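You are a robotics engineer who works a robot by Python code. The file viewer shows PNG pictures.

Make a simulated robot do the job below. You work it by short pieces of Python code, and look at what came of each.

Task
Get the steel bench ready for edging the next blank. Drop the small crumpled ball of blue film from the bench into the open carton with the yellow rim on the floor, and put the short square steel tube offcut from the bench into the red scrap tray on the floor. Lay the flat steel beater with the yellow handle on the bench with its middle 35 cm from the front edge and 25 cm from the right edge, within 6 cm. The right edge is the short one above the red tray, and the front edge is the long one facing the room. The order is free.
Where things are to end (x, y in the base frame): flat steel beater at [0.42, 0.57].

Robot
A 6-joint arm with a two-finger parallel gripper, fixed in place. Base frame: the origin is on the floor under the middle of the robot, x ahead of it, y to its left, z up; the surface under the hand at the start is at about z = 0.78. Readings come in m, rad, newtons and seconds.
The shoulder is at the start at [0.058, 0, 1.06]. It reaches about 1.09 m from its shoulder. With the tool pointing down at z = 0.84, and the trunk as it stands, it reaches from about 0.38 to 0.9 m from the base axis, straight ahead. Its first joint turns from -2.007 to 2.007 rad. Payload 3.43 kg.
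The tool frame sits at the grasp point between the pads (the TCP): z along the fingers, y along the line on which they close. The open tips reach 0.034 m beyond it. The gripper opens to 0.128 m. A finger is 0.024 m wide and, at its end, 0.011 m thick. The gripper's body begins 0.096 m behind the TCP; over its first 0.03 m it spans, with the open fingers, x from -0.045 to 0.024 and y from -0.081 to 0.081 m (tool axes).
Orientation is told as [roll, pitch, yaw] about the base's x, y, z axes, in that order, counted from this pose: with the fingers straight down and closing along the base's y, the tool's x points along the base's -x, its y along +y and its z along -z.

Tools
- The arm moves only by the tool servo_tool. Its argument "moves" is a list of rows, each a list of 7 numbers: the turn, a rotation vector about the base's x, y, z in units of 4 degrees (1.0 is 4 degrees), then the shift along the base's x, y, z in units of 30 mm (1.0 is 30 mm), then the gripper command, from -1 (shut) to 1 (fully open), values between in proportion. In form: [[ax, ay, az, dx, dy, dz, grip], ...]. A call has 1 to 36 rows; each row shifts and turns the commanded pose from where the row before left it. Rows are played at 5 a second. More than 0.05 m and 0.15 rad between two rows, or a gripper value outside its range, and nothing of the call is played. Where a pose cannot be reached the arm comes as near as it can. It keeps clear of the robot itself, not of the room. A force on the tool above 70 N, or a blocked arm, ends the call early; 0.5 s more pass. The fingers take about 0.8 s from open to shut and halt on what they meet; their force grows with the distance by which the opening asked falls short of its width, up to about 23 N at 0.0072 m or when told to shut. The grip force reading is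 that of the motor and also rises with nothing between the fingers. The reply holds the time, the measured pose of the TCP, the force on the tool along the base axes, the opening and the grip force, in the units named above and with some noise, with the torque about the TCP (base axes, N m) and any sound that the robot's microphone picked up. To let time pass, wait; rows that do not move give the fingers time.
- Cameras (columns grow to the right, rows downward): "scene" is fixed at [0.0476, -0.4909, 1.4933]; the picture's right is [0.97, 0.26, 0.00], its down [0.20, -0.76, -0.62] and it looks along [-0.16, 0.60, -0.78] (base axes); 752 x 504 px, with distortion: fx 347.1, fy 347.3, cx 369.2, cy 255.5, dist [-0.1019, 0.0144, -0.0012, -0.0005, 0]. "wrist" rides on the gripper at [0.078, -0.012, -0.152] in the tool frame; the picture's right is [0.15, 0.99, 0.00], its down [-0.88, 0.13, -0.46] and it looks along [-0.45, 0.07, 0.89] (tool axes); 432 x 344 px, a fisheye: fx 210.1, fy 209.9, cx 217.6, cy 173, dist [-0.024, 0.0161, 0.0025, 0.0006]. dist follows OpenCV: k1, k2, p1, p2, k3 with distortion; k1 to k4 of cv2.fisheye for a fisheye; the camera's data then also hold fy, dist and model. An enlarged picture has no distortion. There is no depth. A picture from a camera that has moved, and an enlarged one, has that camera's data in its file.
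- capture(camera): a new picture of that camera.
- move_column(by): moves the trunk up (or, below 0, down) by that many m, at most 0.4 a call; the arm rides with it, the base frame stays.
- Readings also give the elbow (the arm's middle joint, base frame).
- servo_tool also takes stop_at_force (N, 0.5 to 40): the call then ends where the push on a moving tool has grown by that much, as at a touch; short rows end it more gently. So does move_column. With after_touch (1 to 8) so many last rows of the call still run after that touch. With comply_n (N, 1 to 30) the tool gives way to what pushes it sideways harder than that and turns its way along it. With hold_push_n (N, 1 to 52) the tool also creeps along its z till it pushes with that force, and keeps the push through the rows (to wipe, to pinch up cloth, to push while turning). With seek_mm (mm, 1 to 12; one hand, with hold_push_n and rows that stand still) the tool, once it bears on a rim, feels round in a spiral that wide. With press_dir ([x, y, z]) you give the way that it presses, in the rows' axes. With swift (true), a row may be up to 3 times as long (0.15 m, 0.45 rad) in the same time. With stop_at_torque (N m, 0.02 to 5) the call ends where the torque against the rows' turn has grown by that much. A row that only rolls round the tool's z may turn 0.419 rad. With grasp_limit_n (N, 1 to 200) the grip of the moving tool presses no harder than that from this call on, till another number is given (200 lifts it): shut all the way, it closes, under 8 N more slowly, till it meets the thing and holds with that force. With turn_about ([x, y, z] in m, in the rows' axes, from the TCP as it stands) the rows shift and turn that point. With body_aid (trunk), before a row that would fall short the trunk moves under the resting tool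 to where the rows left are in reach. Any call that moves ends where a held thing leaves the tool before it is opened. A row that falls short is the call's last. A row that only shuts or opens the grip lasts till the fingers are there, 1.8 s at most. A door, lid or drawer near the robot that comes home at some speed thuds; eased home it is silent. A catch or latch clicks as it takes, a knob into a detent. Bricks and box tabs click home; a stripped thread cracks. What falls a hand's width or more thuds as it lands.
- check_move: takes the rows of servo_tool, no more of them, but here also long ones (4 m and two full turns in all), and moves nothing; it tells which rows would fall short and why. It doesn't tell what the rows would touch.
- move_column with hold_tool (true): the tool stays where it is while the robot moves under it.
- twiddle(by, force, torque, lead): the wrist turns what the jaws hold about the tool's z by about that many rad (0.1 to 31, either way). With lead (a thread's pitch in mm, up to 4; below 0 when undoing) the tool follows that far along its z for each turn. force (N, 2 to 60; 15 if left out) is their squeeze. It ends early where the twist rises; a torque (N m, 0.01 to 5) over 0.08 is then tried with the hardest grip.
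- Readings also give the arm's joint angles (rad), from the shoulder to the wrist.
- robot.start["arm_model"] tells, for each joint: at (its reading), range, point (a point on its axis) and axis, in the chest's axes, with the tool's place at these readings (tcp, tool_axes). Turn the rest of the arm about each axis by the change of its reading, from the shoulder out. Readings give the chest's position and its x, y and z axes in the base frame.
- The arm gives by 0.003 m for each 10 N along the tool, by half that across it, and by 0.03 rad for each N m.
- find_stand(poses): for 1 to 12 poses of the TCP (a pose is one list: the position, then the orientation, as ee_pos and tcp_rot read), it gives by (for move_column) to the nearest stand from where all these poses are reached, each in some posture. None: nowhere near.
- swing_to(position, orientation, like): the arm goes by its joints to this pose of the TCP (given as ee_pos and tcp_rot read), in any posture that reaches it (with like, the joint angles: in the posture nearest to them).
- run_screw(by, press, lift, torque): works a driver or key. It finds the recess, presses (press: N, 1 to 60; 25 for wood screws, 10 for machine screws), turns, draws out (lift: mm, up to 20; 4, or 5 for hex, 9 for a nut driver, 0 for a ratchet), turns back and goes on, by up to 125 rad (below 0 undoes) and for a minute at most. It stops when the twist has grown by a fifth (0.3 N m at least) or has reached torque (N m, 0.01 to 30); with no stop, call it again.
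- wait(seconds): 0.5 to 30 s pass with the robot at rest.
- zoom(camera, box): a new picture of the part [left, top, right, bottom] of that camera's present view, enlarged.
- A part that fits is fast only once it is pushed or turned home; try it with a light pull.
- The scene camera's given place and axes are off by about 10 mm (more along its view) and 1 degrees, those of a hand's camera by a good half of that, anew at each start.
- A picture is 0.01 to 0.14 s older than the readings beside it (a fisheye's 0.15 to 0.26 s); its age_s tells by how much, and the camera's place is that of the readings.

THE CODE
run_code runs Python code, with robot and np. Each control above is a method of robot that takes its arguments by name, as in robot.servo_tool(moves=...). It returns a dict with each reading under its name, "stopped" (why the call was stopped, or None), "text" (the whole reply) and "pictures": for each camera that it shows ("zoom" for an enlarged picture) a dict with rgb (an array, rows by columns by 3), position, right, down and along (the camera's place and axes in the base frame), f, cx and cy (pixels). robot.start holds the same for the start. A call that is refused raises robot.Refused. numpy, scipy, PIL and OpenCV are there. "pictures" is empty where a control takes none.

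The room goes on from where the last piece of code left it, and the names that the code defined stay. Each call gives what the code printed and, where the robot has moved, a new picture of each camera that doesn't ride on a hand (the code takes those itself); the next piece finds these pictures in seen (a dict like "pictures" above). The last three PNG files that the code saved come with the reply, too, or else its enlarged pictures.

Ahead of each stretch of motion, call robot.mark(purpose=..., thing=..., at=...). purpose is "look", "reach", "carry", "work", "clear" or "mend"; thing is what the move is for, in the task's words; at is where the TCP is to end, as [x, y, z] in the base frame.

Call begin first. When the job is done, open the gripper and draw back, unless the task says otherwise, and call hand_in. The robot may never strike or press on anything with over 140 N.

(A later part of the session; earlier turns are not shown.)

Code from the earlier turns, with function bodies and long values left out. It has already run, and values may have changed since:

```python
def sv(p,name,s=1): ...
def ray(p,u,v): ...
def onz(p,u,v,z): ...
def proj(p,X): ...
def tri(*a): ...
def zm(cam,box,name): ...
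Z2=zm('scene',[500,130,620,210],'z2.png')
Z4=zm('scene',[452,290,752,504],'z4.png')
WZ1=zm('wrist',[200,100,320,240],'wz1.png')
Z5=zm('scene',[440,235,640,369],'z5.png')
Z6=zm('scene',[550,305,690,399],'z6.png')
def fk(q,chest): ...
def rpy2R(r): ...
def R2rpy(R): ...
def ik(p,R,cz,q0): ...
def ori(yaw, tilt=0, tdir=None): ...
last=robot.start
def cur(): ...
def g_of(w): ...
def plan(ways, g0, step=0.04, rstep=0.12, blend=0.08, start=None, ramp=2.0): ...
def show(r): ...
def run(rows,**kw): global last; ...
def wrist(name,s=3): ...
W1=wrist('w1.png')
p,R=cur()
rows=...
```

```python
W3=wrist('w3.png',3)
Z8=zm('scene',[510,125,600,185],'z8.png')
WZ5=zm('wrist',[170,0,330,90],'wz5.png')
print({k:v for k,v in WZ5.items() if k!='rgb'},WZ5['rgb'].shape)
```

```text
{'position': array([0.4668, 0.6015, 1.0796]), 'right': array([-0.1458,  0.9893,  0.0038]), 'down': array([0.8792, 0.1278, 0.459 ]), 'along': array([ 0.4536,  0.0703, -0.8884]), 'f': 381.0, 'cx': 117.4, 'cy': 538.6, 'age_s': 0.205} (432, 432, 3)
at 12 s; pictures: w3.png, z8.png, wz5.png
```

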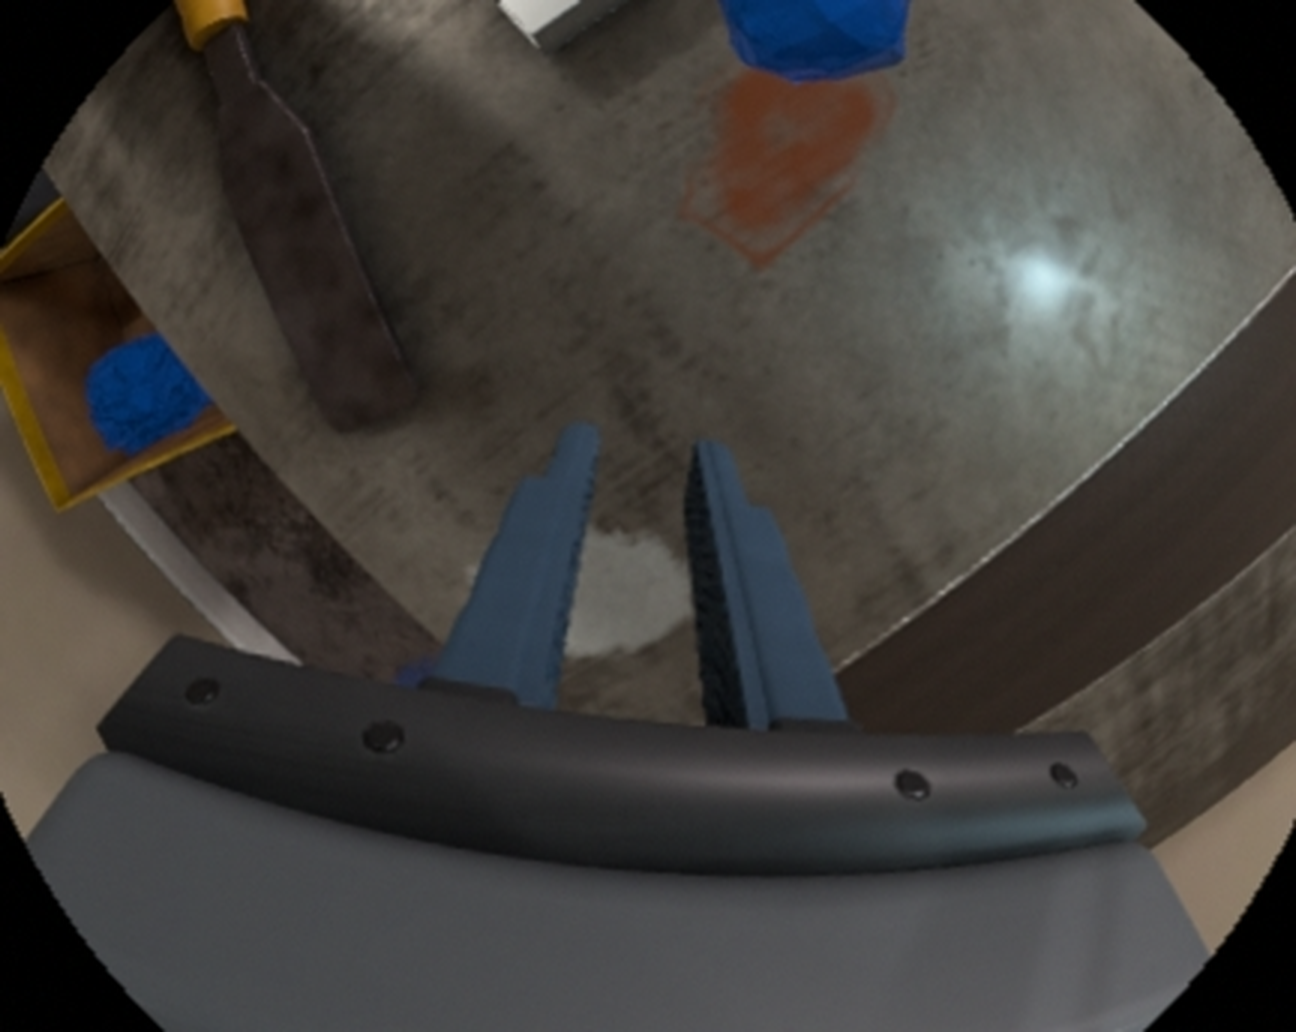

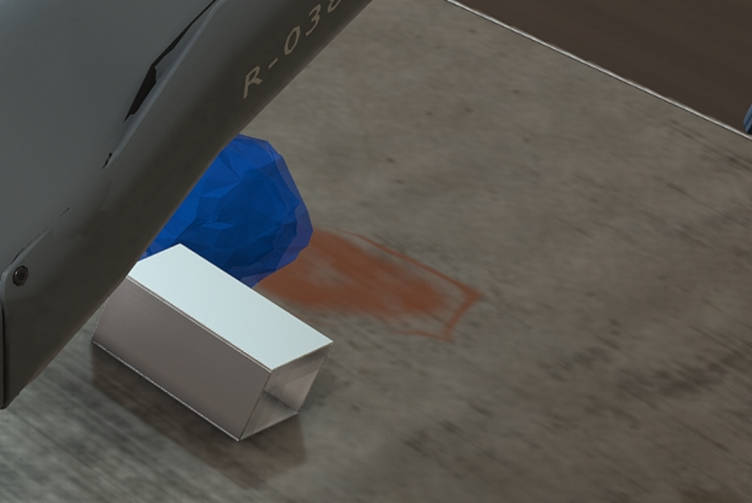

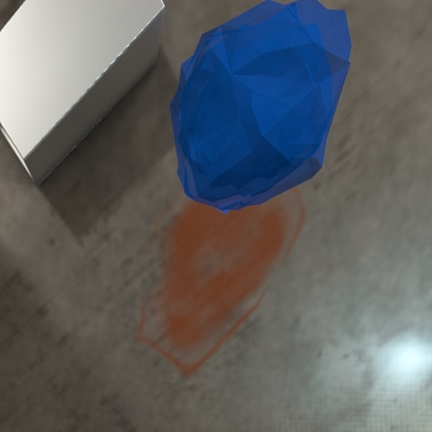

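```python
r=robot.capture(camera='wrist');print(r['text'])
WZ6=zm('wrist',[170,0,330,90],'wz6.png')
print(tri((WZ6,260,103),(Z8,232,208)))
for z in (0.805,0.815): print(z,onz(WZ6,260,103,z),[onz(WZ6,*p,z) for p in [(170,108),(352,40),(325,165),(225,212),(300,0),(190,195)]])
print([onz(Z8,*p,0.8187) for p in [(180,243),(333,342),(272,370)]])
```

```text
taken
(array([0.356 , 0.655 , 0.8125]), [0.004, 0.004])
0.805 [0.3489 0.6588 0.805 ] [array([0.3574, 0.6137, 0.805 ]), array([0.3215, 0.6961, 0.805 ]), array([0.3665, 0.701 , 0.805 ]), array([0.3936, 0.653 , 0.805 ]), array([0.3131, 0.6666, 0.805 ]), array([0.3894, 0.6318, 0.805 ])]
0.815 [0.3532 0.6567 0.815 ] [array([0.3614, 0.6132, 0.815 ]), array([0.3268, 0.6927, 0.815 ]), array([0.3702, 0.6973, 0.815 ]), array([0.3963, 0.6511, 0.815 ]), array([0.3187, 0.6642, 0.815 ]), array([0.3922, 0.6307, 0.815 ])]
[array([0.3317, 0.6057, 0.8187]), array([0.3925, 0.5472, 0.8187]), array([0.366 , 0.5202, 0.8187])]
at 12 s; pictures: wz6.png
```

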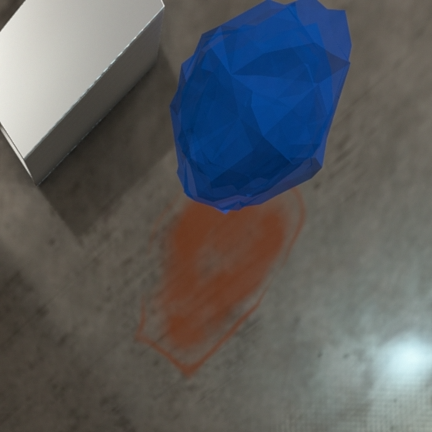

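```python
print('ruler',[onz(WZ1,*p,0.785) for p in [(297,46),(304,62),(288,27),(292,36),(410,0)]])
pc=WZ6['position'];Rc=ori(0)
pnow=pc-Rc@np.array([0.078,-0.012,-0.152]);print(pnow)
rows,XP,RP=plan([([0.356,0.656,0.915],ori(-65),0.8)],0.0,start=(pnow,Rc))
print(len(rows),robot.check_move(moves=rows)['text'])
robot.mark(purpose='mend',thing='small crumpled ball of blue film',at=[0.353,0.656,0.82])
run(rows)
W4=wrist('w4.png',3)
c=proj(W4,[0.353,0.656,0.812]);print(c)
WZ7=zm('wrist',[int(c[0]-55),int(c[1]-55),int(c[0]+55),int(c[1]+55)],'wz7.png');sv(WZ7,'wz7.png',2)
Z9=zm('scene',[500,120,590,180],'z9.png')
```

```text
ruler [array([0.2709, 0.65  , 0.785 ]), array([0.2819, 0.6595, 0.785 ]), array([0.2582, 0.6386, 0.785 ]), array([0.2642, 0.6437, 0.785 ]), array([0.2256, 0.724 , 0.785 ])]
[0.5448 0.6135 0.9276]
12 every row is in reach
{'stopped': None, 't': 14.8, 'ee_pos': [0.355, 0.656, 0.9137], 'tcp_rot': [0.005, -0.005, -1.135], 'contact_force': [-0.3, -0.3, -0.5], 'moment': [-0.02, 0.01, 0.0], 'width': 0.1143, 'grip_force': 0.1, 'joint angles': [-1.148, 0.798, 0.0, 1.258, -0.009, 1.086, 2.286], 'chest position': [0.0589, 0.0005, 1.0598]}
[216.3988 134.9542]
at 15 s; pictures: scene, w4.png, wz7.png, z9.png
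```

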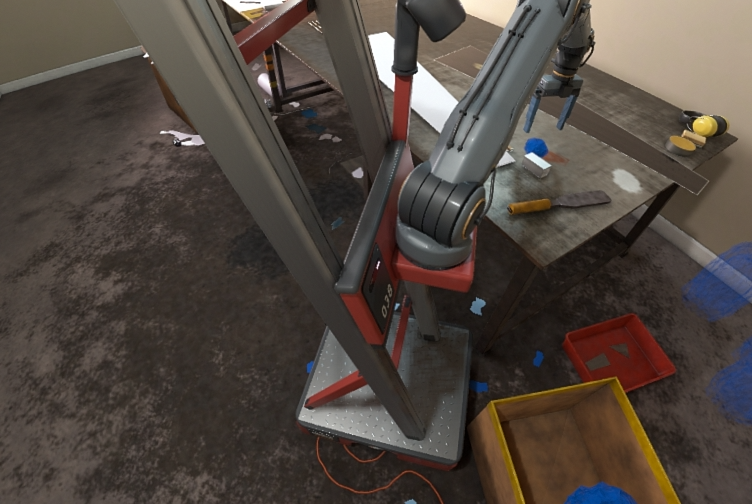

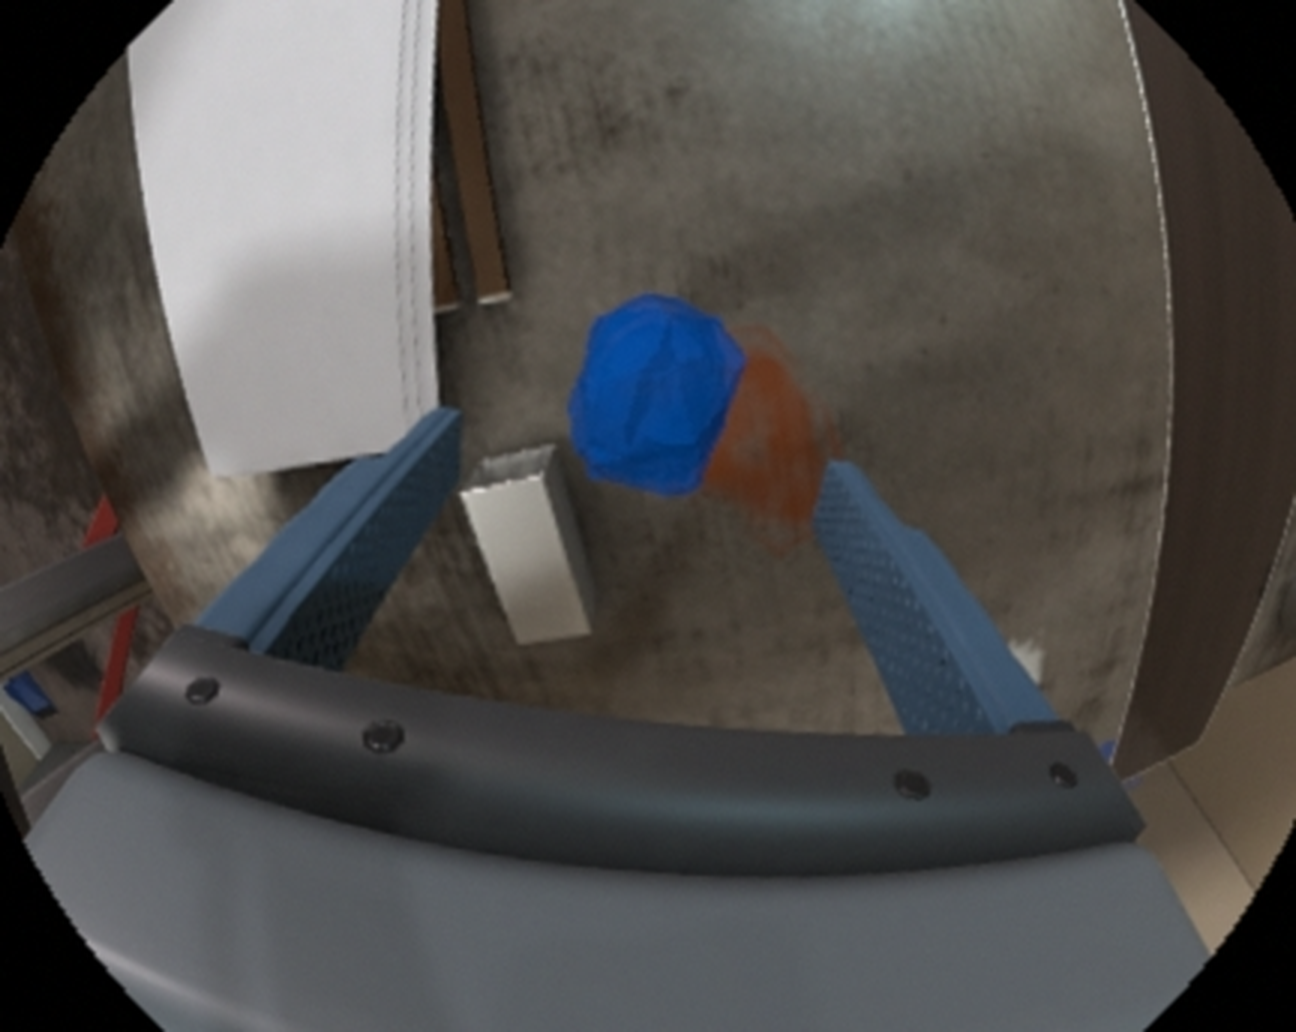

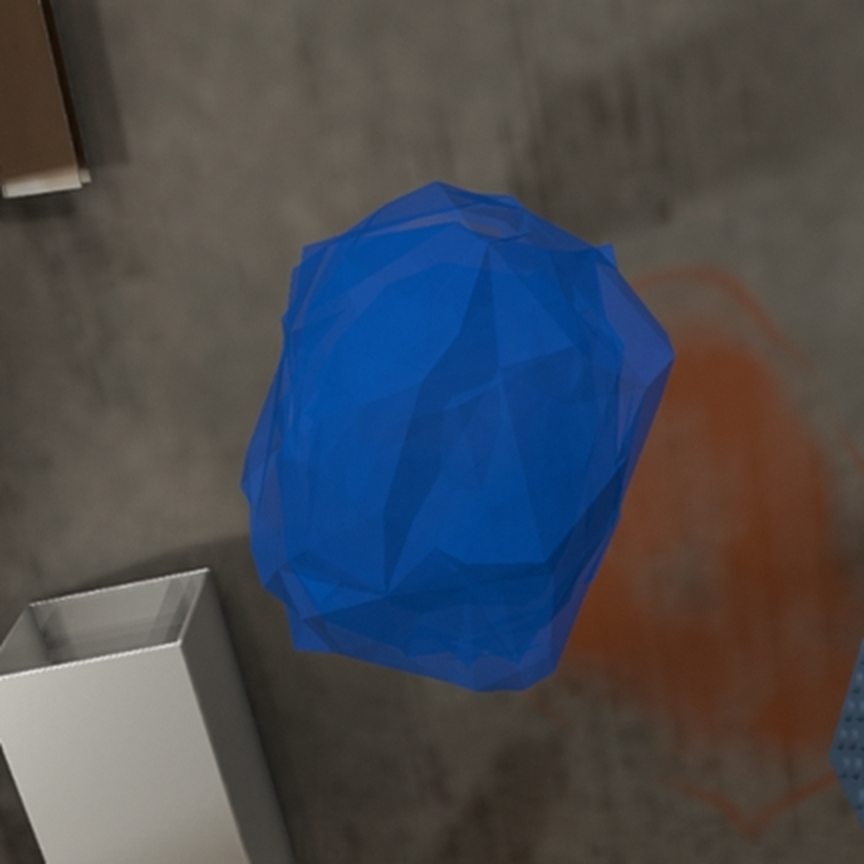

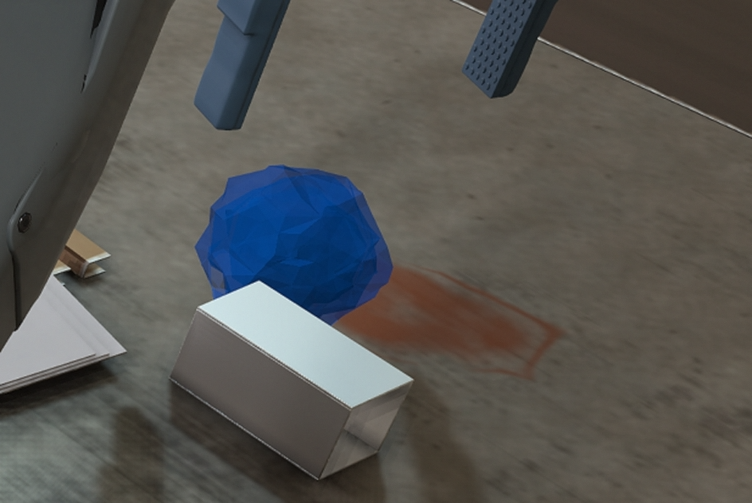

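```python
print(tri((WZ7,455/2,440/2),(Z9,293,248),(WZ6,260,103)))
p,R=cur()
out=[(437,182),(515,197),(612,245),(675,355),(620,505),(552,678),(480,691),(295,650),(265,590),(242,485),(285,320),(303,248)]
for z in (0.813,):
    O=np.array([onz(WZ7,u/2,v/2,z) for u,v in out]);print(O); print((O-p)@R)
for a in range(0,50,5):
    n=np.array([np.cos(np.radians(a)),np.sin(np.radians(a)),0]);s=O@n;t=O@np.array([-n[1],n[0],0]);print(a,round(s.max()-s.min(),4),round((s.max()+s.min())/2,4),round((t.max()+t.min())/2,4))
print('tube B',tri((WZ7,180/2,645/2),(Z9,259,281)),'bottom',onz(WZ7,208/2,569/2,0.78),tri((WZ7,180/2,645/2),(WZ1,230,129)))
print('tube',[onz(W4,u/3,v/3,0.819) for u,v in [(461,492),(544,476),(591,634),(518,644)]])
```

```text
(array([0.3523, 0.6592, 0.8056]), [0.0022, 0.0017, 0.003])
[[0.327  0.6961 0.813 ]
 [0.3387 0.701  0.813 ]
 [0.3561 0.7037 0.813 ]
 [0.3756 0.6951 0.813 ]
 [0.3835 0.6688 0.813 ]
 [0.3929 0.6347 0.813 ]
 [0.3832 0.6251 0.813 ]
 [0.3498 0.6132 0.813 ]
 [0.3392 0.6205 0.813 ]
 [0.3259 0.6353 0.813 ]
 [0.3177 0.664  0.813 ]
 [0.3143 0.6755 0.813 ]]
[[ 0.0486 -0.009   0.1004]
 [ 0.0482  0.0037  0.1005]
 [ 0.0432  0.0206  0.1006]
 [ 0.0273  0.0347  0.1007]
 [ 0.0001  0.0308  0.1009]
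 [-0.0348  0.0249  0.101 ]
 [-0.0394  0.012   0.101 ]
 [-0.0361 -0.0233  0.1008]
 [-0.025  -0.0299  0.1007]
 [-0.006  -0.0356  0.1006]
 [ 0.0235 -0.031   0.1004]
 [ 0.0354 -0.0292  0.1004]]
0 0.0787 0.3536 0.6584
5 0.0748 0.4094 0.6252
10 0.0704 0.462 0.5874
15 0.0654 0.5111 0.5456
20 0.0672 0.5571 0.4996
25 0.0703 0.599 0.4486
30 0.073 0.6363 0.3945
35 0.075 0.6689 0.3374
40 0.0765 0.6963 0.2778
45 0.0786 0.7178 0.216
tube B (array([0.3314, 0.605 , 0.8186]), [0.0003, 0.0003]) bottom [0.3309 0.6049 0.78  ] (array([0.3327, 0.6052, 0.8202]), [0.0019, 0.0019])
tube [array([0.3029, 0.5791, 0.819 ]), array([0.3312, 0.6064, 0.819 ]), array([0.3918, 0.5441, 0.819 ]), array([0.3641, 0.517 , 0.819 ])]
at 15 s; pictures: none, as the robot has not moved
```

```python
print('ruler end',onz(WZ7,88/2,182/2,0.79))
gw=g_of(0.092)
rows,XP,RP=plan([([0.3525,0.660,0.875],ori(-75),gw),([0.3525,0.660,0.821],ori(-75),gw)],0.8,step=0.025,blend=0.02)
print(len(rows),robot.check_move(moves=rows)['text'])
run(rows)
W5=wrist('w5.png',2)
```

```text
ruler end [0.2776 0.6602 0.79  ]
6 every row is in reach
{'stopped': None, 't': 16.5, 'ee_pos': [0.353, 0.6602, 0.8197], 'tcp_rot': [-0.006, 0.005, -1.31], 'contact_force': [0.1, 0.6, 0.2], 'moment': [-0.02, 0.01, -0.03], 'width': 0.0944, 'grip_force': 0.1, 'joint angles': [-1.147, 0.916, 0.0, 1.276, 0.01, 0.948, 2.45], 'chest position': [0.0589, 0.0005, 1.0599]}
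at 16 s; pictures: scene, w5.png
```

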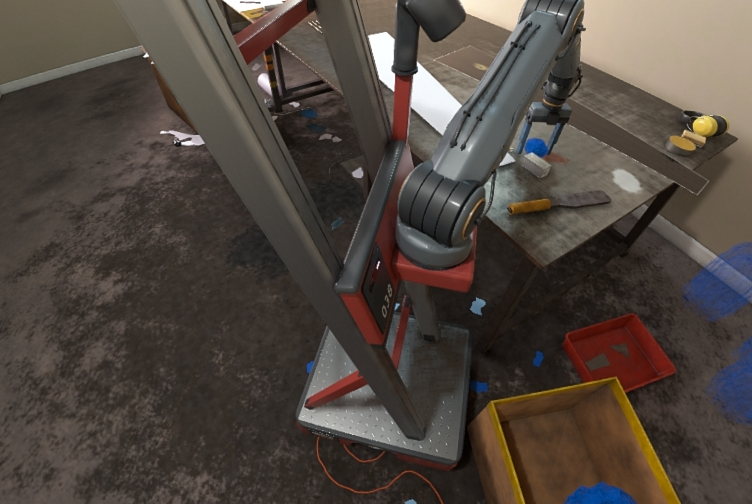

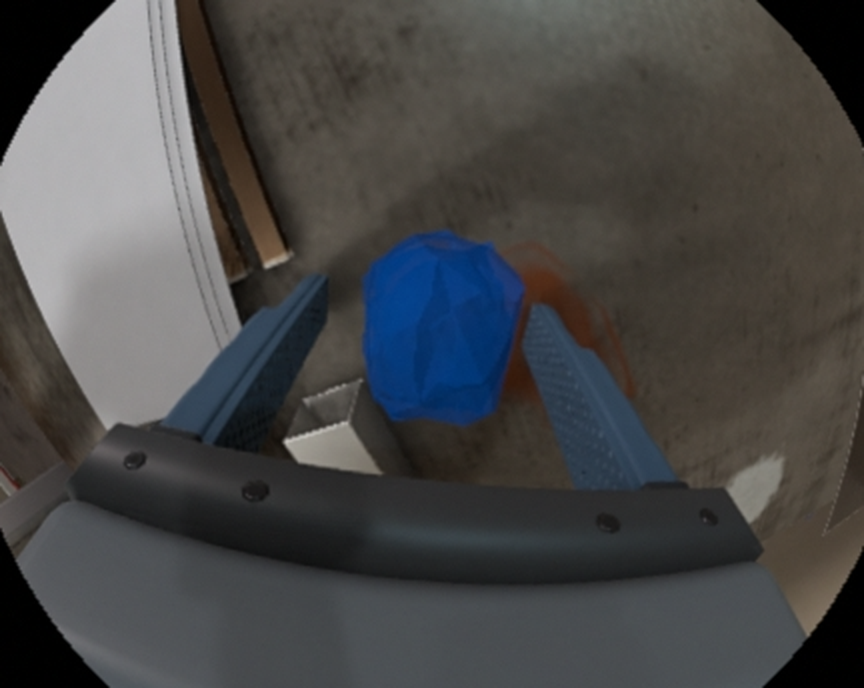

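```python
run([[0,0,0,0,0,0,-1]],grasp_limit_n=5)
W6=wrist('w6.png',2)
WZ8=zm('wrist',[150,100,280,230],'wz8.png');sv(WZ8,'wz8.png',2)
Z10=zm('scene',[500,120,590,180],'z10.png')
```

```text
{'stopped': None, 't': 19.4, 'ee_pos': [0.3529, 0.6605, 0.8194], 'tcp_rot': [0.001, 0.003, -1.311], 'contact_force': [0.1, 0.5, 0.3], 'moment': [0.02, 0.01, 0.0], 'width': 0.0681, 'grip_force': 6.1, 'joint angles': [-1.148, 0.915, 0.0, 1.279, 0.003, 0.944, 2.457], 'chest position': [0.0589, 0.0005, 1.0598]}
at 19 s; pictures: scene, w6.png, wz8.png, z10.png
```

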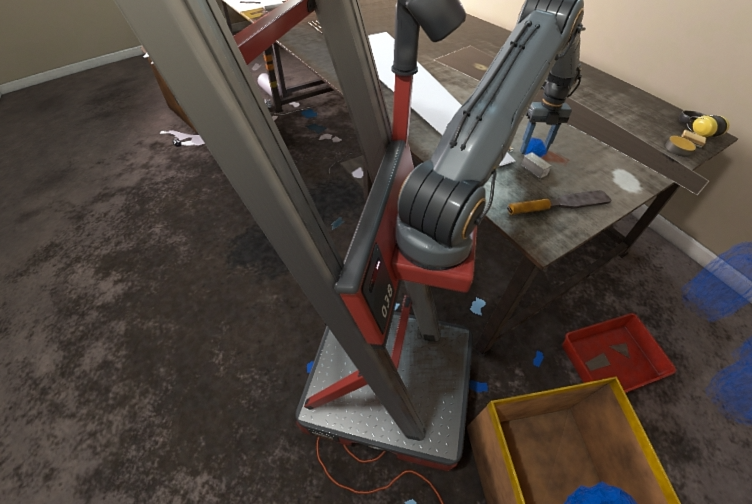

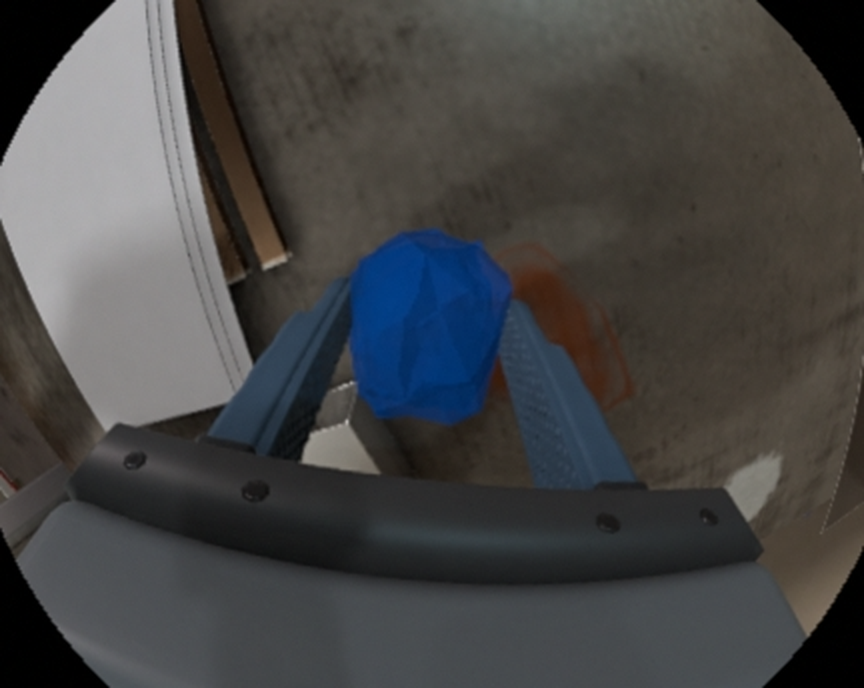

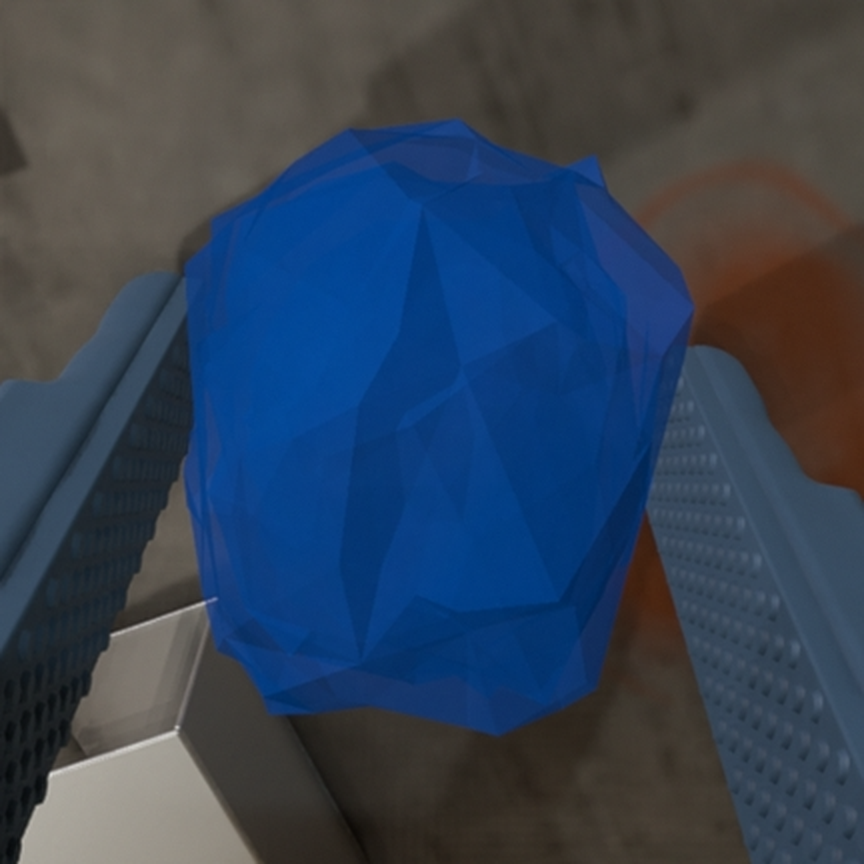

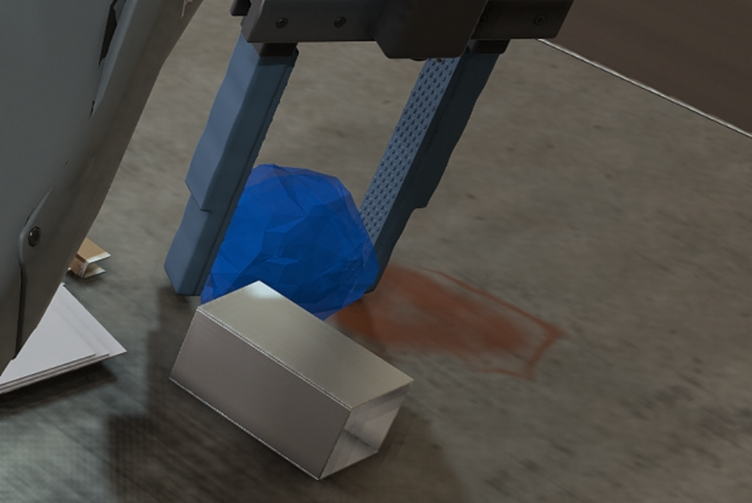

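```python
rows,XP,RP=plan([([0.354,0.660,0.895],ori(-75),-1),([0.42,0.56,0.90],ori(-68),-1)],-1,step=0.03,blend=0.04)
robot.mark(purpose='carry',thing='small crumpled ball of blue film',at=[0.61,-0.15,0.38])
run(rows)
W7=wrist('w7.png',2)
WZ9=zm('wrist',[150,100,280,230],'wz9.png');sv(WZ9,'wz9.png',2)
```

```text
{'stopped': None, 't': 21.6, 'ee_pos': [0.4196, 0.5599, 0.9012], 'tcp_rot': [-0.002, -0.006, -1.183], 'contact_force': [-0.9, -0.3, 0.5], 'moment': [0.0, 0.0, 0.0], 'width': 0.0681, 'grip_force': 6.2, 'joint angles': [-0.998, 0.691, 0.0, 1.485, -0.003, 0.97, 2.183], 'chest position': [0.0589, 0.0005, 1.0598]}
at 22 s; pictures: scene, w7.png, wz9.png
```

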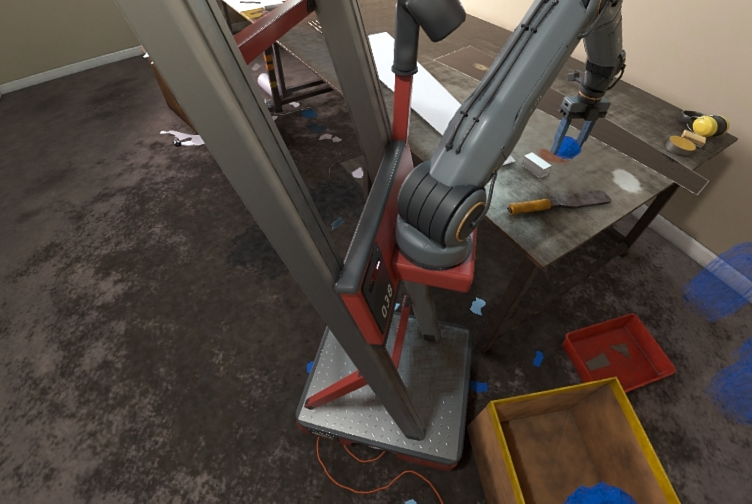

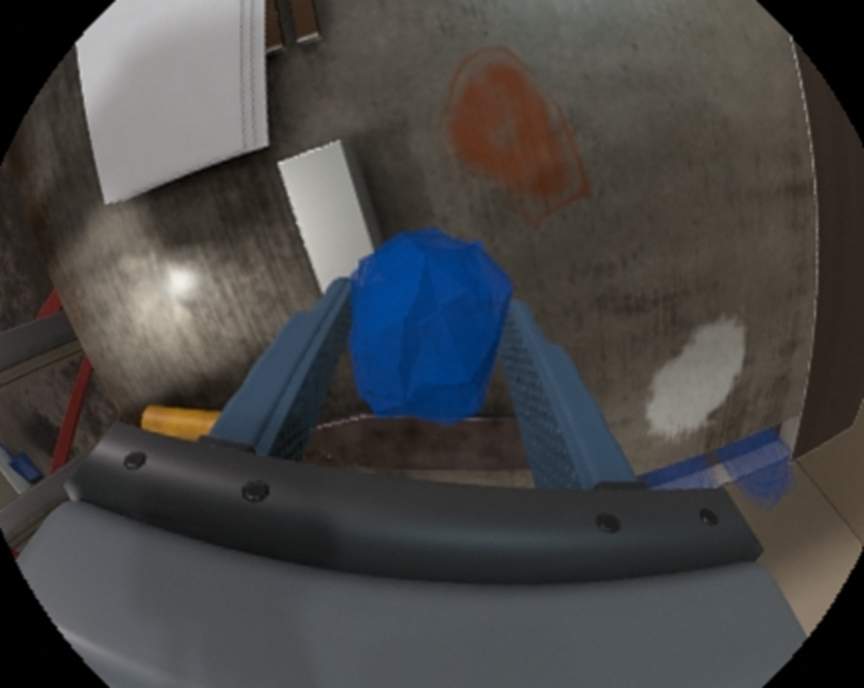

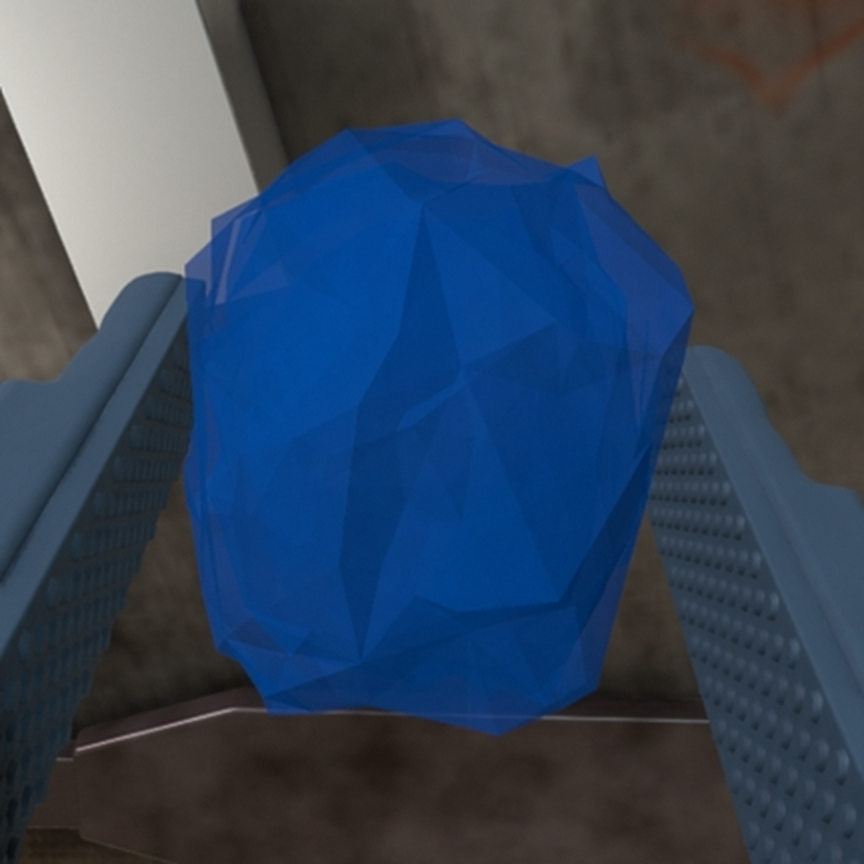

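```python
rows,XP,RP=plan([([0.60,0.15,0.90],ori(-58),-1),([0.61,-0.15,0.62],ori(-48),-1),([0.61,-0.15,0.38],ori(-45),-1)],-1,step=0.044,blend=0.12)
print(len(rows),robot.check_move(moves=rows)['text'])
run(rows)
W8=wrist('w8.png',3)
```

```text
27 every row is in reach
{'stopped': None, 't': 27.4, 'ee_pos': [0.6105, -0.1511, 0.381], 'tcp_rot': [-0.002, 0.003, -0.784], 'contact_force': [-0.7, -0.1, 0.0], 'moment': [0.01, -0.01, 0.0], 'width': 0.0681, 'grip_force': 5.9, 'joint angles': [0.267, 1.559, 0.0, 1.309, 0.007, 0.279, 0.511], 'chest position': [0.0589, 0.0003, 1.0599]}
at 27 s; pictures: scene, w8.png
```

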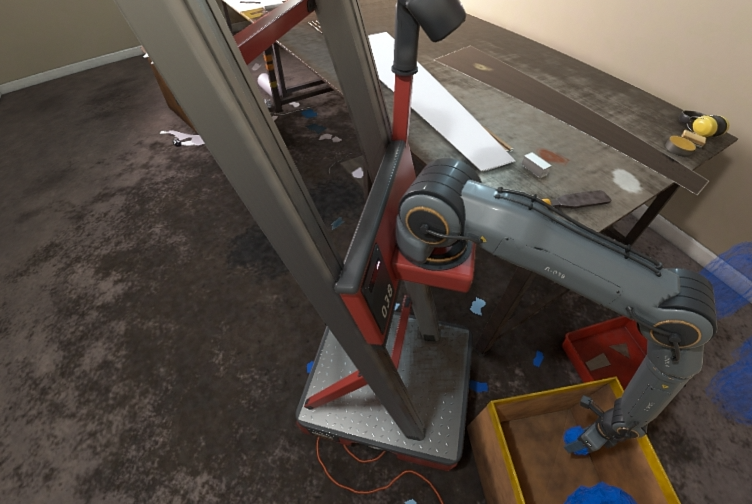

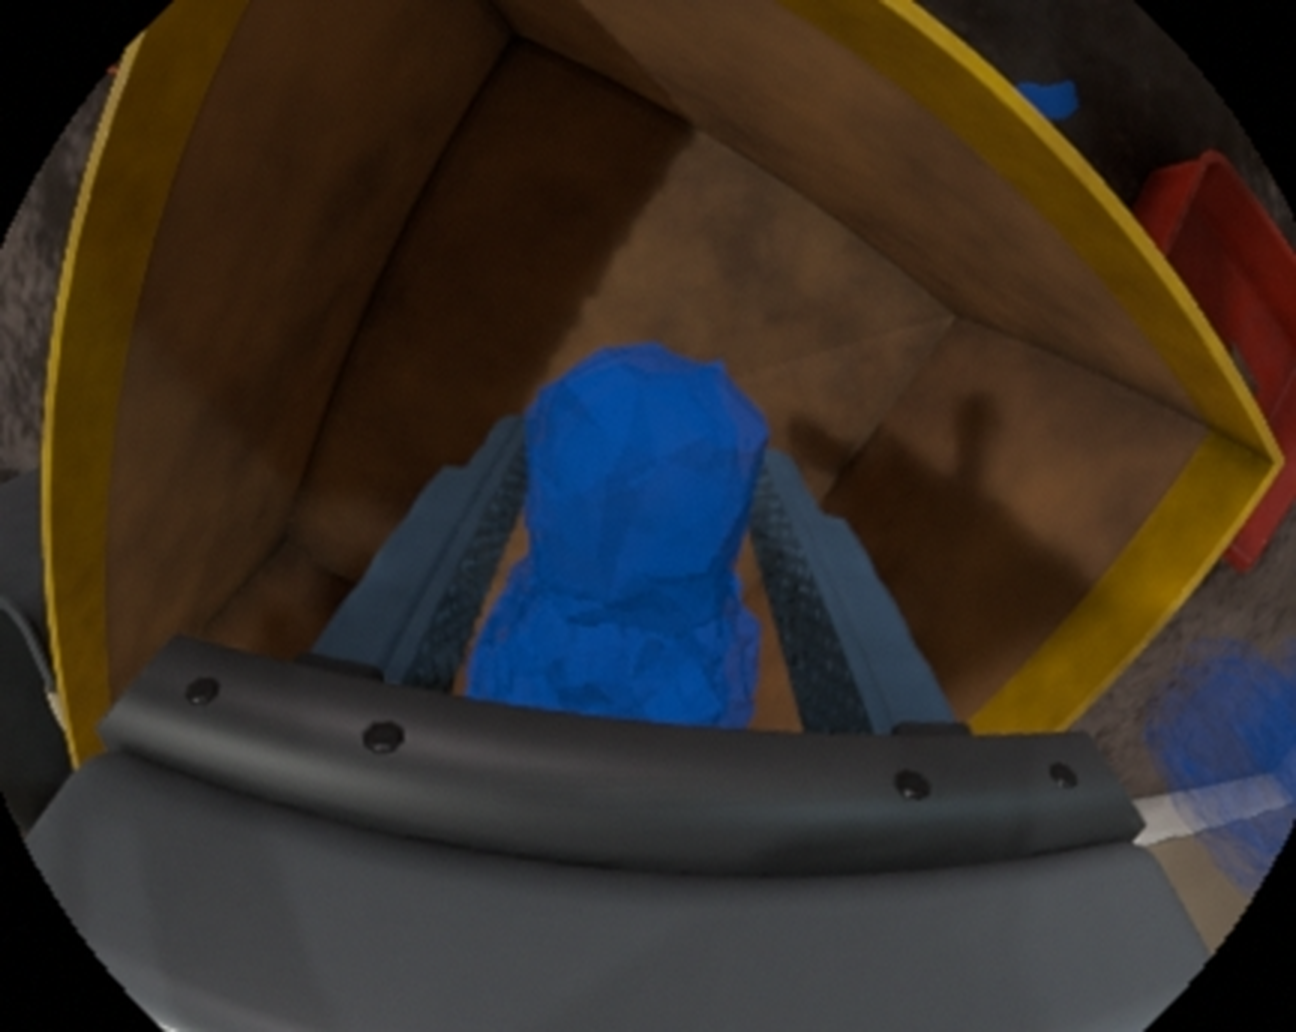

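```python
robot.mark(purpose='clear',thing='small crumpled ball of blue film',at=[0.61,-0.15,0.38])
gw=g_of(0.095)
r=run([[0,0,0,0,0,0,gw]]*3);print(r['text'])
W9=wrist('w9.png',2)
print('carton corner',tri((W8,1282/3,460/3),(Z6,339,354)))
print('tray near-left rim',tri((W8,1212/3,152/3),(Z6,80,148)))
print('tray far-right rim',tri((W8,1243/3,570/3),(Z6,659,347)))
print('film scrap',tri((W8,1045/3,98/3),(Z5,703/2,882/2)))
print('carton floor corner',tri((W8,955/3,318/3),(Z4,277,243)),onz(W8,955/3,318/3,0.005),onz(W8,515/3,40/3,0.005))
Z11=zm('scene',[400,140,752,376],'z11.png');sv(Z11,'z11.png',2)
```

```text
{'stopped': None, 't': 28.5, 'ee_pos': [0.6104, -0.151, 0.3808], 'tcp_rot': [-0.002, 0.003, -0.784], 'contact_force': [0.7, 0.6, 0.0], 'moment': [0.01, -0.02, 0.05], 'width': 0.0947, 'grip_force': 0.1, 'joint angles': [0.267, 1.559, 0.0, 1.309, 0.007, 0.278, 0.511], 'chest position': [0.0589, 0.0003, 1.0598]}
t: 28.5
ee_pos: [0.6104, -0.151, 0.3808]
tcp_rot: [-0.002, 0.003, -0.784]
contact_force: [0.7, 0.6, 0.0]
mean force: [0.02, -0.02, 0.1]
moment: [0.01, -0.02, 0.05]
width: 0.0947
grip_force: 0.1
joint angles: [0.267, 1.559, 0.0, 1.309, 0.007, 0.278, 0.511]
elbow: [0.4643, -0.1091, 1.0242]
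joints allow a turn about the tool's z of: [2.443, -3.491]
trunk travel left (down, up): [-0.575, 0.215]
chest position: [0.0589, 0.0003, 1.0598]
chest axes: [[1.0, 0.0, -0.0001], [0.0, 1.0, 0.0], [0.0001, 0.0, 1.0]]
heard: thud
carton corner (array([0.7743, 0.0901, 0.357 ]), [0.007, 0.007])
tray near-left rim (array([0.7269, 0.3625, 0.1101]), [0.0043, 0.0043])
tray far-right rim (array([1.2522, 0.3197, 0.0717]), [0.0063, 0.0063])
film scrap (array([0.6252, 0.2494, 0.0479]), [0.0019, 0.0019])
carton floor corner (array([0.6854, 0.0047, 0.1993]), [0.0057, 0.0057]) [0.7625 0.077  0.005 ] [ 0.3465 -0.0938  0.005 ]
at 29 s; pictures: scene, w9.png, z11.png
```

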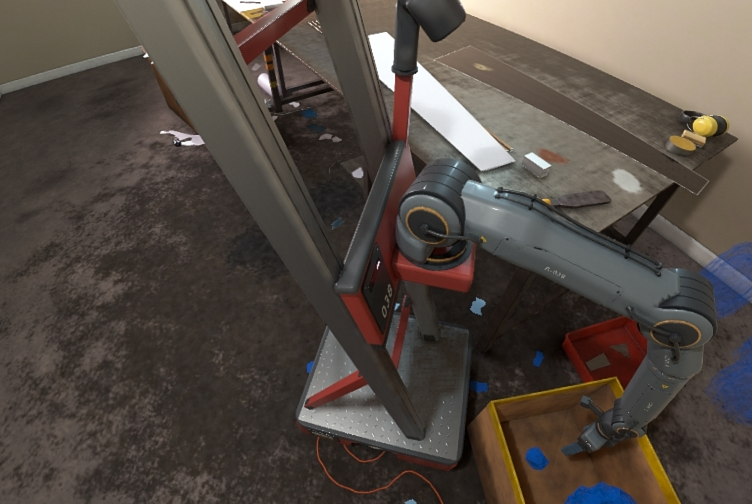

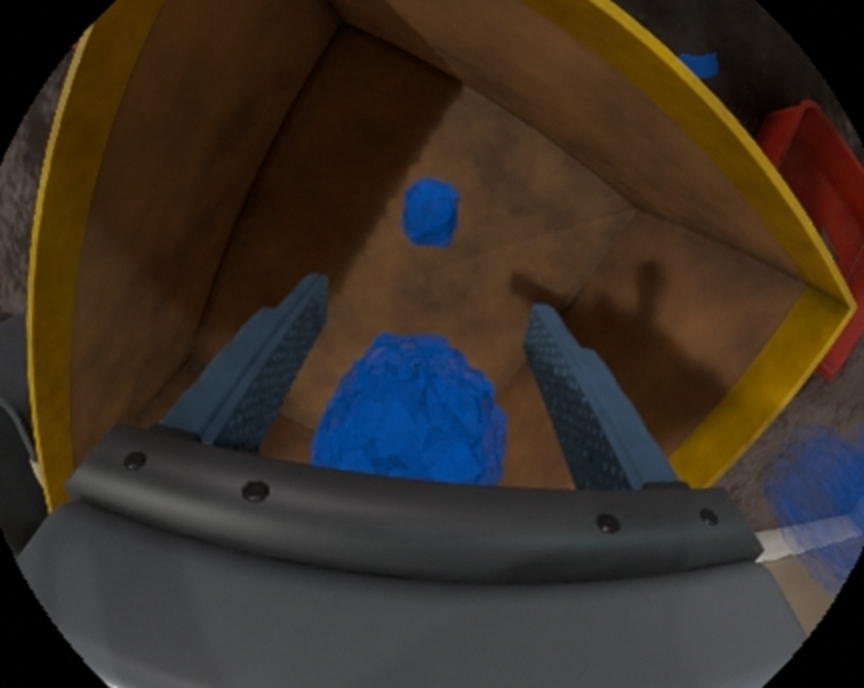

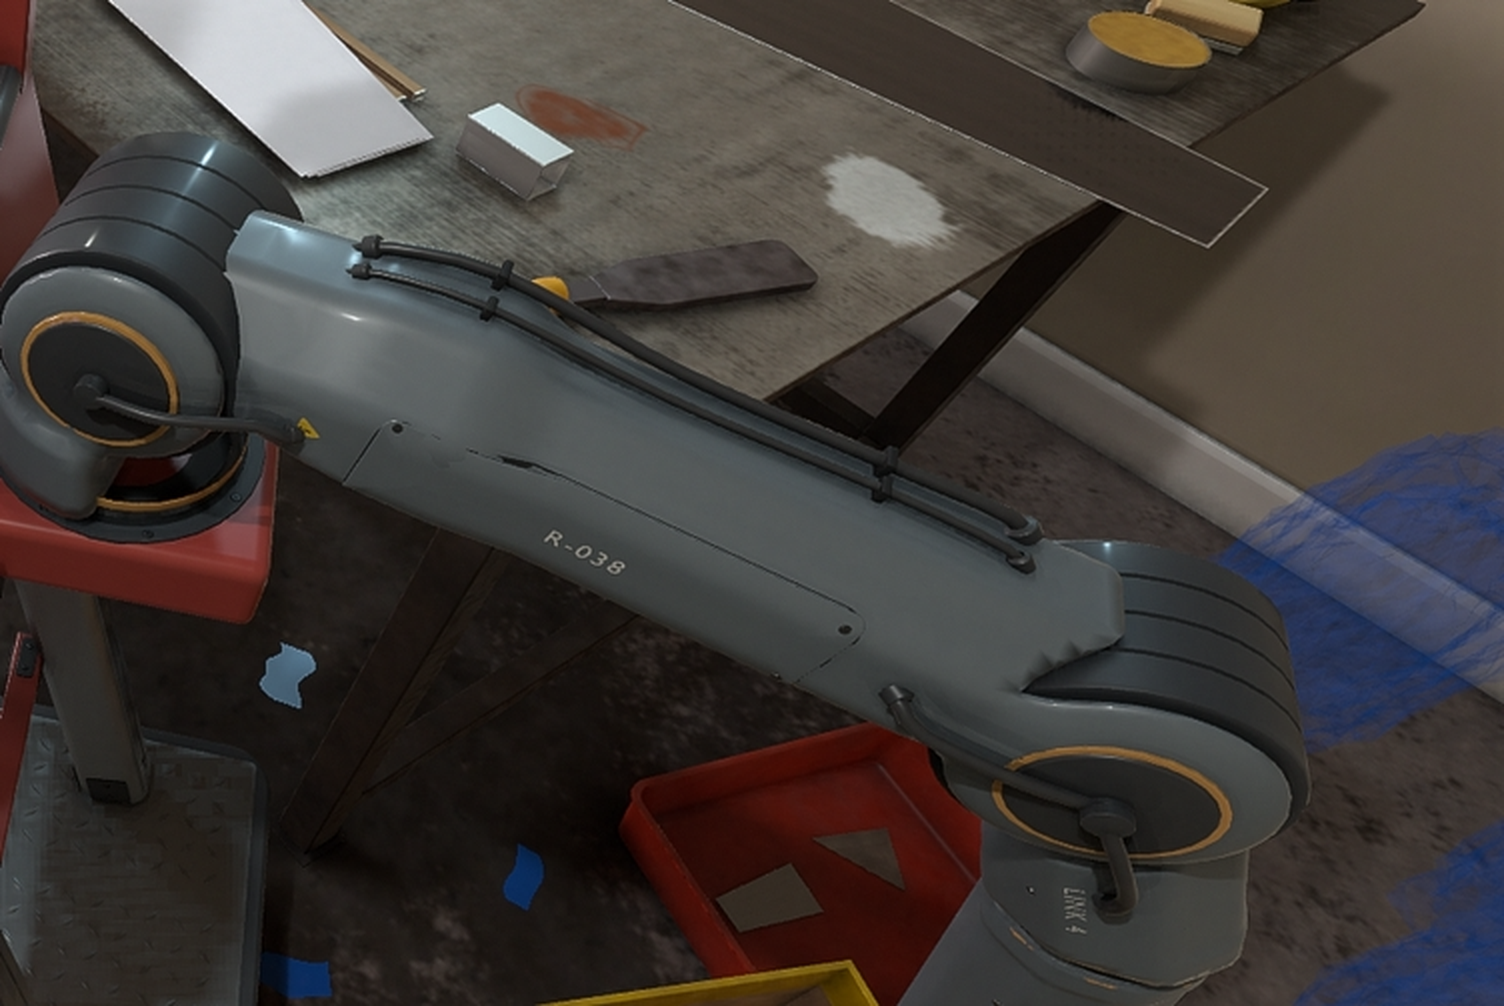

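```python
th=-0.267;rt=np.array([np.sin(th),-np.cos(th),0])
for name,c,uv in [('elbow cap',np.array([0.4643,-0.1091,1.0242]),(1112,802)),('elbow boss',np.array([0.4643,-0.1091,1.0242]),(1106,818)),('shoulder cap',np.array([0.0589,0.0003,1.06]),(100,378))]:
    ss=np.linspace(0,0.15,151);e=[np.linalg.norm(proj(Z11,c+s*rt)*2-uv) for s in ss];i=np.argmin(e);print(name,ss[i],e[i])
c=np.array([0.4643,-0.1091,1.0242])+0.05*rt
print('elbow radius',np.linalg.norm(onz(Z11,1295/2,790/2,1.0242)-c))
print('platform corner',onz(Z11,268/2,588/2,0.96),onz(Z11,275/2,450/2,0.96))
def pol(p): return np.hypot(p[0]-0.058,p[1]),np.degrees(np.arctan2(p[1],p[0]-0.058))
for n,p in [('bench corner',(0.355,0.139)),('leg',(0.385,0.237)),('carton',(0.778,0.092)),('target',(0.94,0.25))]: print(n,pol(p))
for cz in (0.49,0.55,0.6):
  for t in (20,25,30,35):
    q,e=ik(np.array([0.94,0.25,0.045]),ori(16,t),cz,[-0.28,1.5,0,0.7,0,0.3,0.0])
    P,_=fk(q,[0.0569,0.0013,cz]);print(cz,t,q,round(e,4),'elbow',P[3],'wrist',P[5])
```

```text
elbow cap 0.055 34.963337840449945
elbow boss 0.063 28.792699975434108
shoulder cap 0.069 3.0880040351700777
elbow radius 0.0878350599058313
platform corner [ 0.1428 -0.0921  0.96  ] [0.1398 0.0026 0.96  ]
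bench corner (np.float64(0.3279176725948146), np.float64(25.080227033196433))
leg (np.float64(0.40385393399099134), np.float64(35.93349726018383))
carton (np.float64(0.725853979805856), np.float64(7.281668807535072))
target (np.float64(0.9167464207729419), np.float64(15.825207148056665))
0.49 20 [-0.2742  1.7235  0.      0.1949  0.0022  0.8533 -0.0063] 0.0112 elbow [0.4505 0.1118 0.3857] wrist [0.8441 0.2226 0.2813]
0.49 25 [-0.2741  1.6388  0.      0.3882  0.0035  0.6783 -0.0075] 0.0 elbow [0.4576 0.1137 0.4206] wrist [0.838  0.2208 0.2725]
0.49 30 [-0.274   1.5356  0.      0.6305  0.006   0.4519 -0.0102] 0.0 elbow [0.4624 0.115  0.4639] wrist [0.8193 0.2154 0.2623]
0.49 35 [-0.2738  1.4878  0.      0.7668  0.0113  0.2763 -0.0155] 0.0 elbow [0.4631 0.1152 0.484 ] wrist [0.8015 0.2103 0.2506]
0.55 20 [-0.2742  1.7948  0.      0.1949  0.0024  0.7579 -0.0065] 0.0253 elbow [0.4423 0.1095 0.4168] wrist [0.8277 0.218  0.2835]
0.55 25 [-0.2741  1.8072  0.      0.1949  0.0034  0.6835 -0.0074] 0.0117 elbow [0.4407 0.109  0.4119] wrist [0.8245 0.217  0.2736]
0.55 30 [-0.274   1.7647  0.      0.3094  0.0051  0.544  -0.0091] 0.0 elbow [0.446  0.1104 0.4289] wrist [0.8193 0.2154 0.2623]
0.55 35 [-0.2738  1.657   0.      0.5666  0.0102  0.3072 -0.0144] 0.0 elbow [0.4563 0.1133 0.4731] wrist [0.8015 0.2103 0.2506]
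0.6 20 [-0.2742  1.8531  0.      0.1949  0.0025  0.6773 -0.0067] 0.04 elbow [0.4342 0.1072 0.4437] wrist [0.8115 0.2134 0.2873]
0.6 25 [-0.2741  1.8665  0.      0.1949  0.0036  0.6011 -0.0077] 0.0271 elbow [0.4322 0.1066 0.4385] wrist [0.8074 0.2122 0.2769]
0.6 30 [-0.274   1.8818  0.      0.1949  0.0051  0.5193 -0.0091] 0.0152 elbow [0.4297 0.1059 0.4325] wrist [0.8026 0.2107 0.265 ]
0.6 35 [-0.2738  1.8993  0.      0.1949  0.0073  0.4309 -0.0113] 0.0044 elbow [0.4269 0.105  0.4258] wrist [0.7968 0.209  0.2514]
at 29 s; pictures: none, as the robot has not moved
```

```python
TILT=28
Rt=ori(-45,TILT);h=np.array([np.cos(np.radians(-45)),np.sin(np.radians(-45)),0])
tube=np.array([0.349,0.562,0.799])
Gt=tube-0.010*h;Gt[2]=0.821
pre=Gt-0.085*Rt[:,2]
gt=g_of(0.075)
rows,XP,RP=plan([([0.61,-0.14,0.62],ori(-45),gw),([0.57,0.10,0.93],ori(-45,10),gt),(pre+np.array([0.05,-0.08,0.025]),ori(-45,25),gt),(pre,Rt,gt)],gw,step=0.046,blend=0.12)
print(pre,len(rows),robot.check_move(moves=rows)['text'])
q=np.array(last['joint angles'])
for p_,R_ in zip(XP[::2],RP[::2]):
    q,e=ik(p_,R_.as_matrix(),1.06,q);print(p_,q,round(e,4))
```

```text
[0.3137 0.5973 0.8961] 28 every row is in reach
[ 0.6104 -0.151   0.3808] [ 0.2681  1.5578  0.      1.3066 -0.0013  0.2808  0.517 ] 0.0
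[ 0.6103 -0.1489  0.4258] [ 0.2647  1.449   0.      1.4209 -0.0012  0.2746  0.5205] 0.0
[ 0.6102 -0.1448  0.5158] [ 0.2578  1.2426  0.      1.6031 -0.0007  0.2975  0.5275] 0.0
[ 0.6079 -0.1284  0.6042] [ 0.2308  1.044   0.      1.7483 -0.0003  0.3495  0.5547] 0.0
[ 0.6015 -0.0889  0.6846] [ 0.154   0.8508  0.      1.8899 -0.0597  0.372   0.6865] 0.0
[ 0.5924 -0.0347  0.756 ] [ 0.0426  0.6768  0.      1.9932 -0.128   0.4182  0.8583] 0.0
[0.5833 0.0202 0.8269] [-0.0784  0.516   0.      2.046  -0.182   0.5108  1.0194] 0.0
[0.5686 0.0823 0.8899] [-0.2222  0.3841  0.      2.0628 -0.2313  0.6223  1.1908] 0.0
[0.5392 0.1598 0.9236] [-0.4144  0.3137  0.      2.0733 -0.3075  0.7008  1.4302] 0.0
[0.5004 0.2408 0.927 ] [-0.6236  0.3193  0.      2.0639 -0.3846  0.7529  1.6904] 0.0
[0.4605 0.3216 0.9252] [-0.8219  0.3704  0.      2.0006 -0.4309  0.8303  1.9098] 0.0
[0.4205 0.4024 0.9235] [-0.9968  0.4557  0.      1.8799 -0.4474  0.9361  2.0736] 0.0
[0.3806 0.4831 0.9217] [-1.1435  0.5702  0.      1.7033 -0.446   1.0661  2.1861] 0.0
[0.3368 0.5603 0.9076] [-1.2669  0.7193  0.      1.4894 -0.4407  1.1965  2.2703] 0.0
[0.3137 0.5973 0.8961] [-1.3209  0.8066  0.      1.3648 -0.4372  1.2648  2.3023] 0.0
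at 29 s; pictures: scene
```

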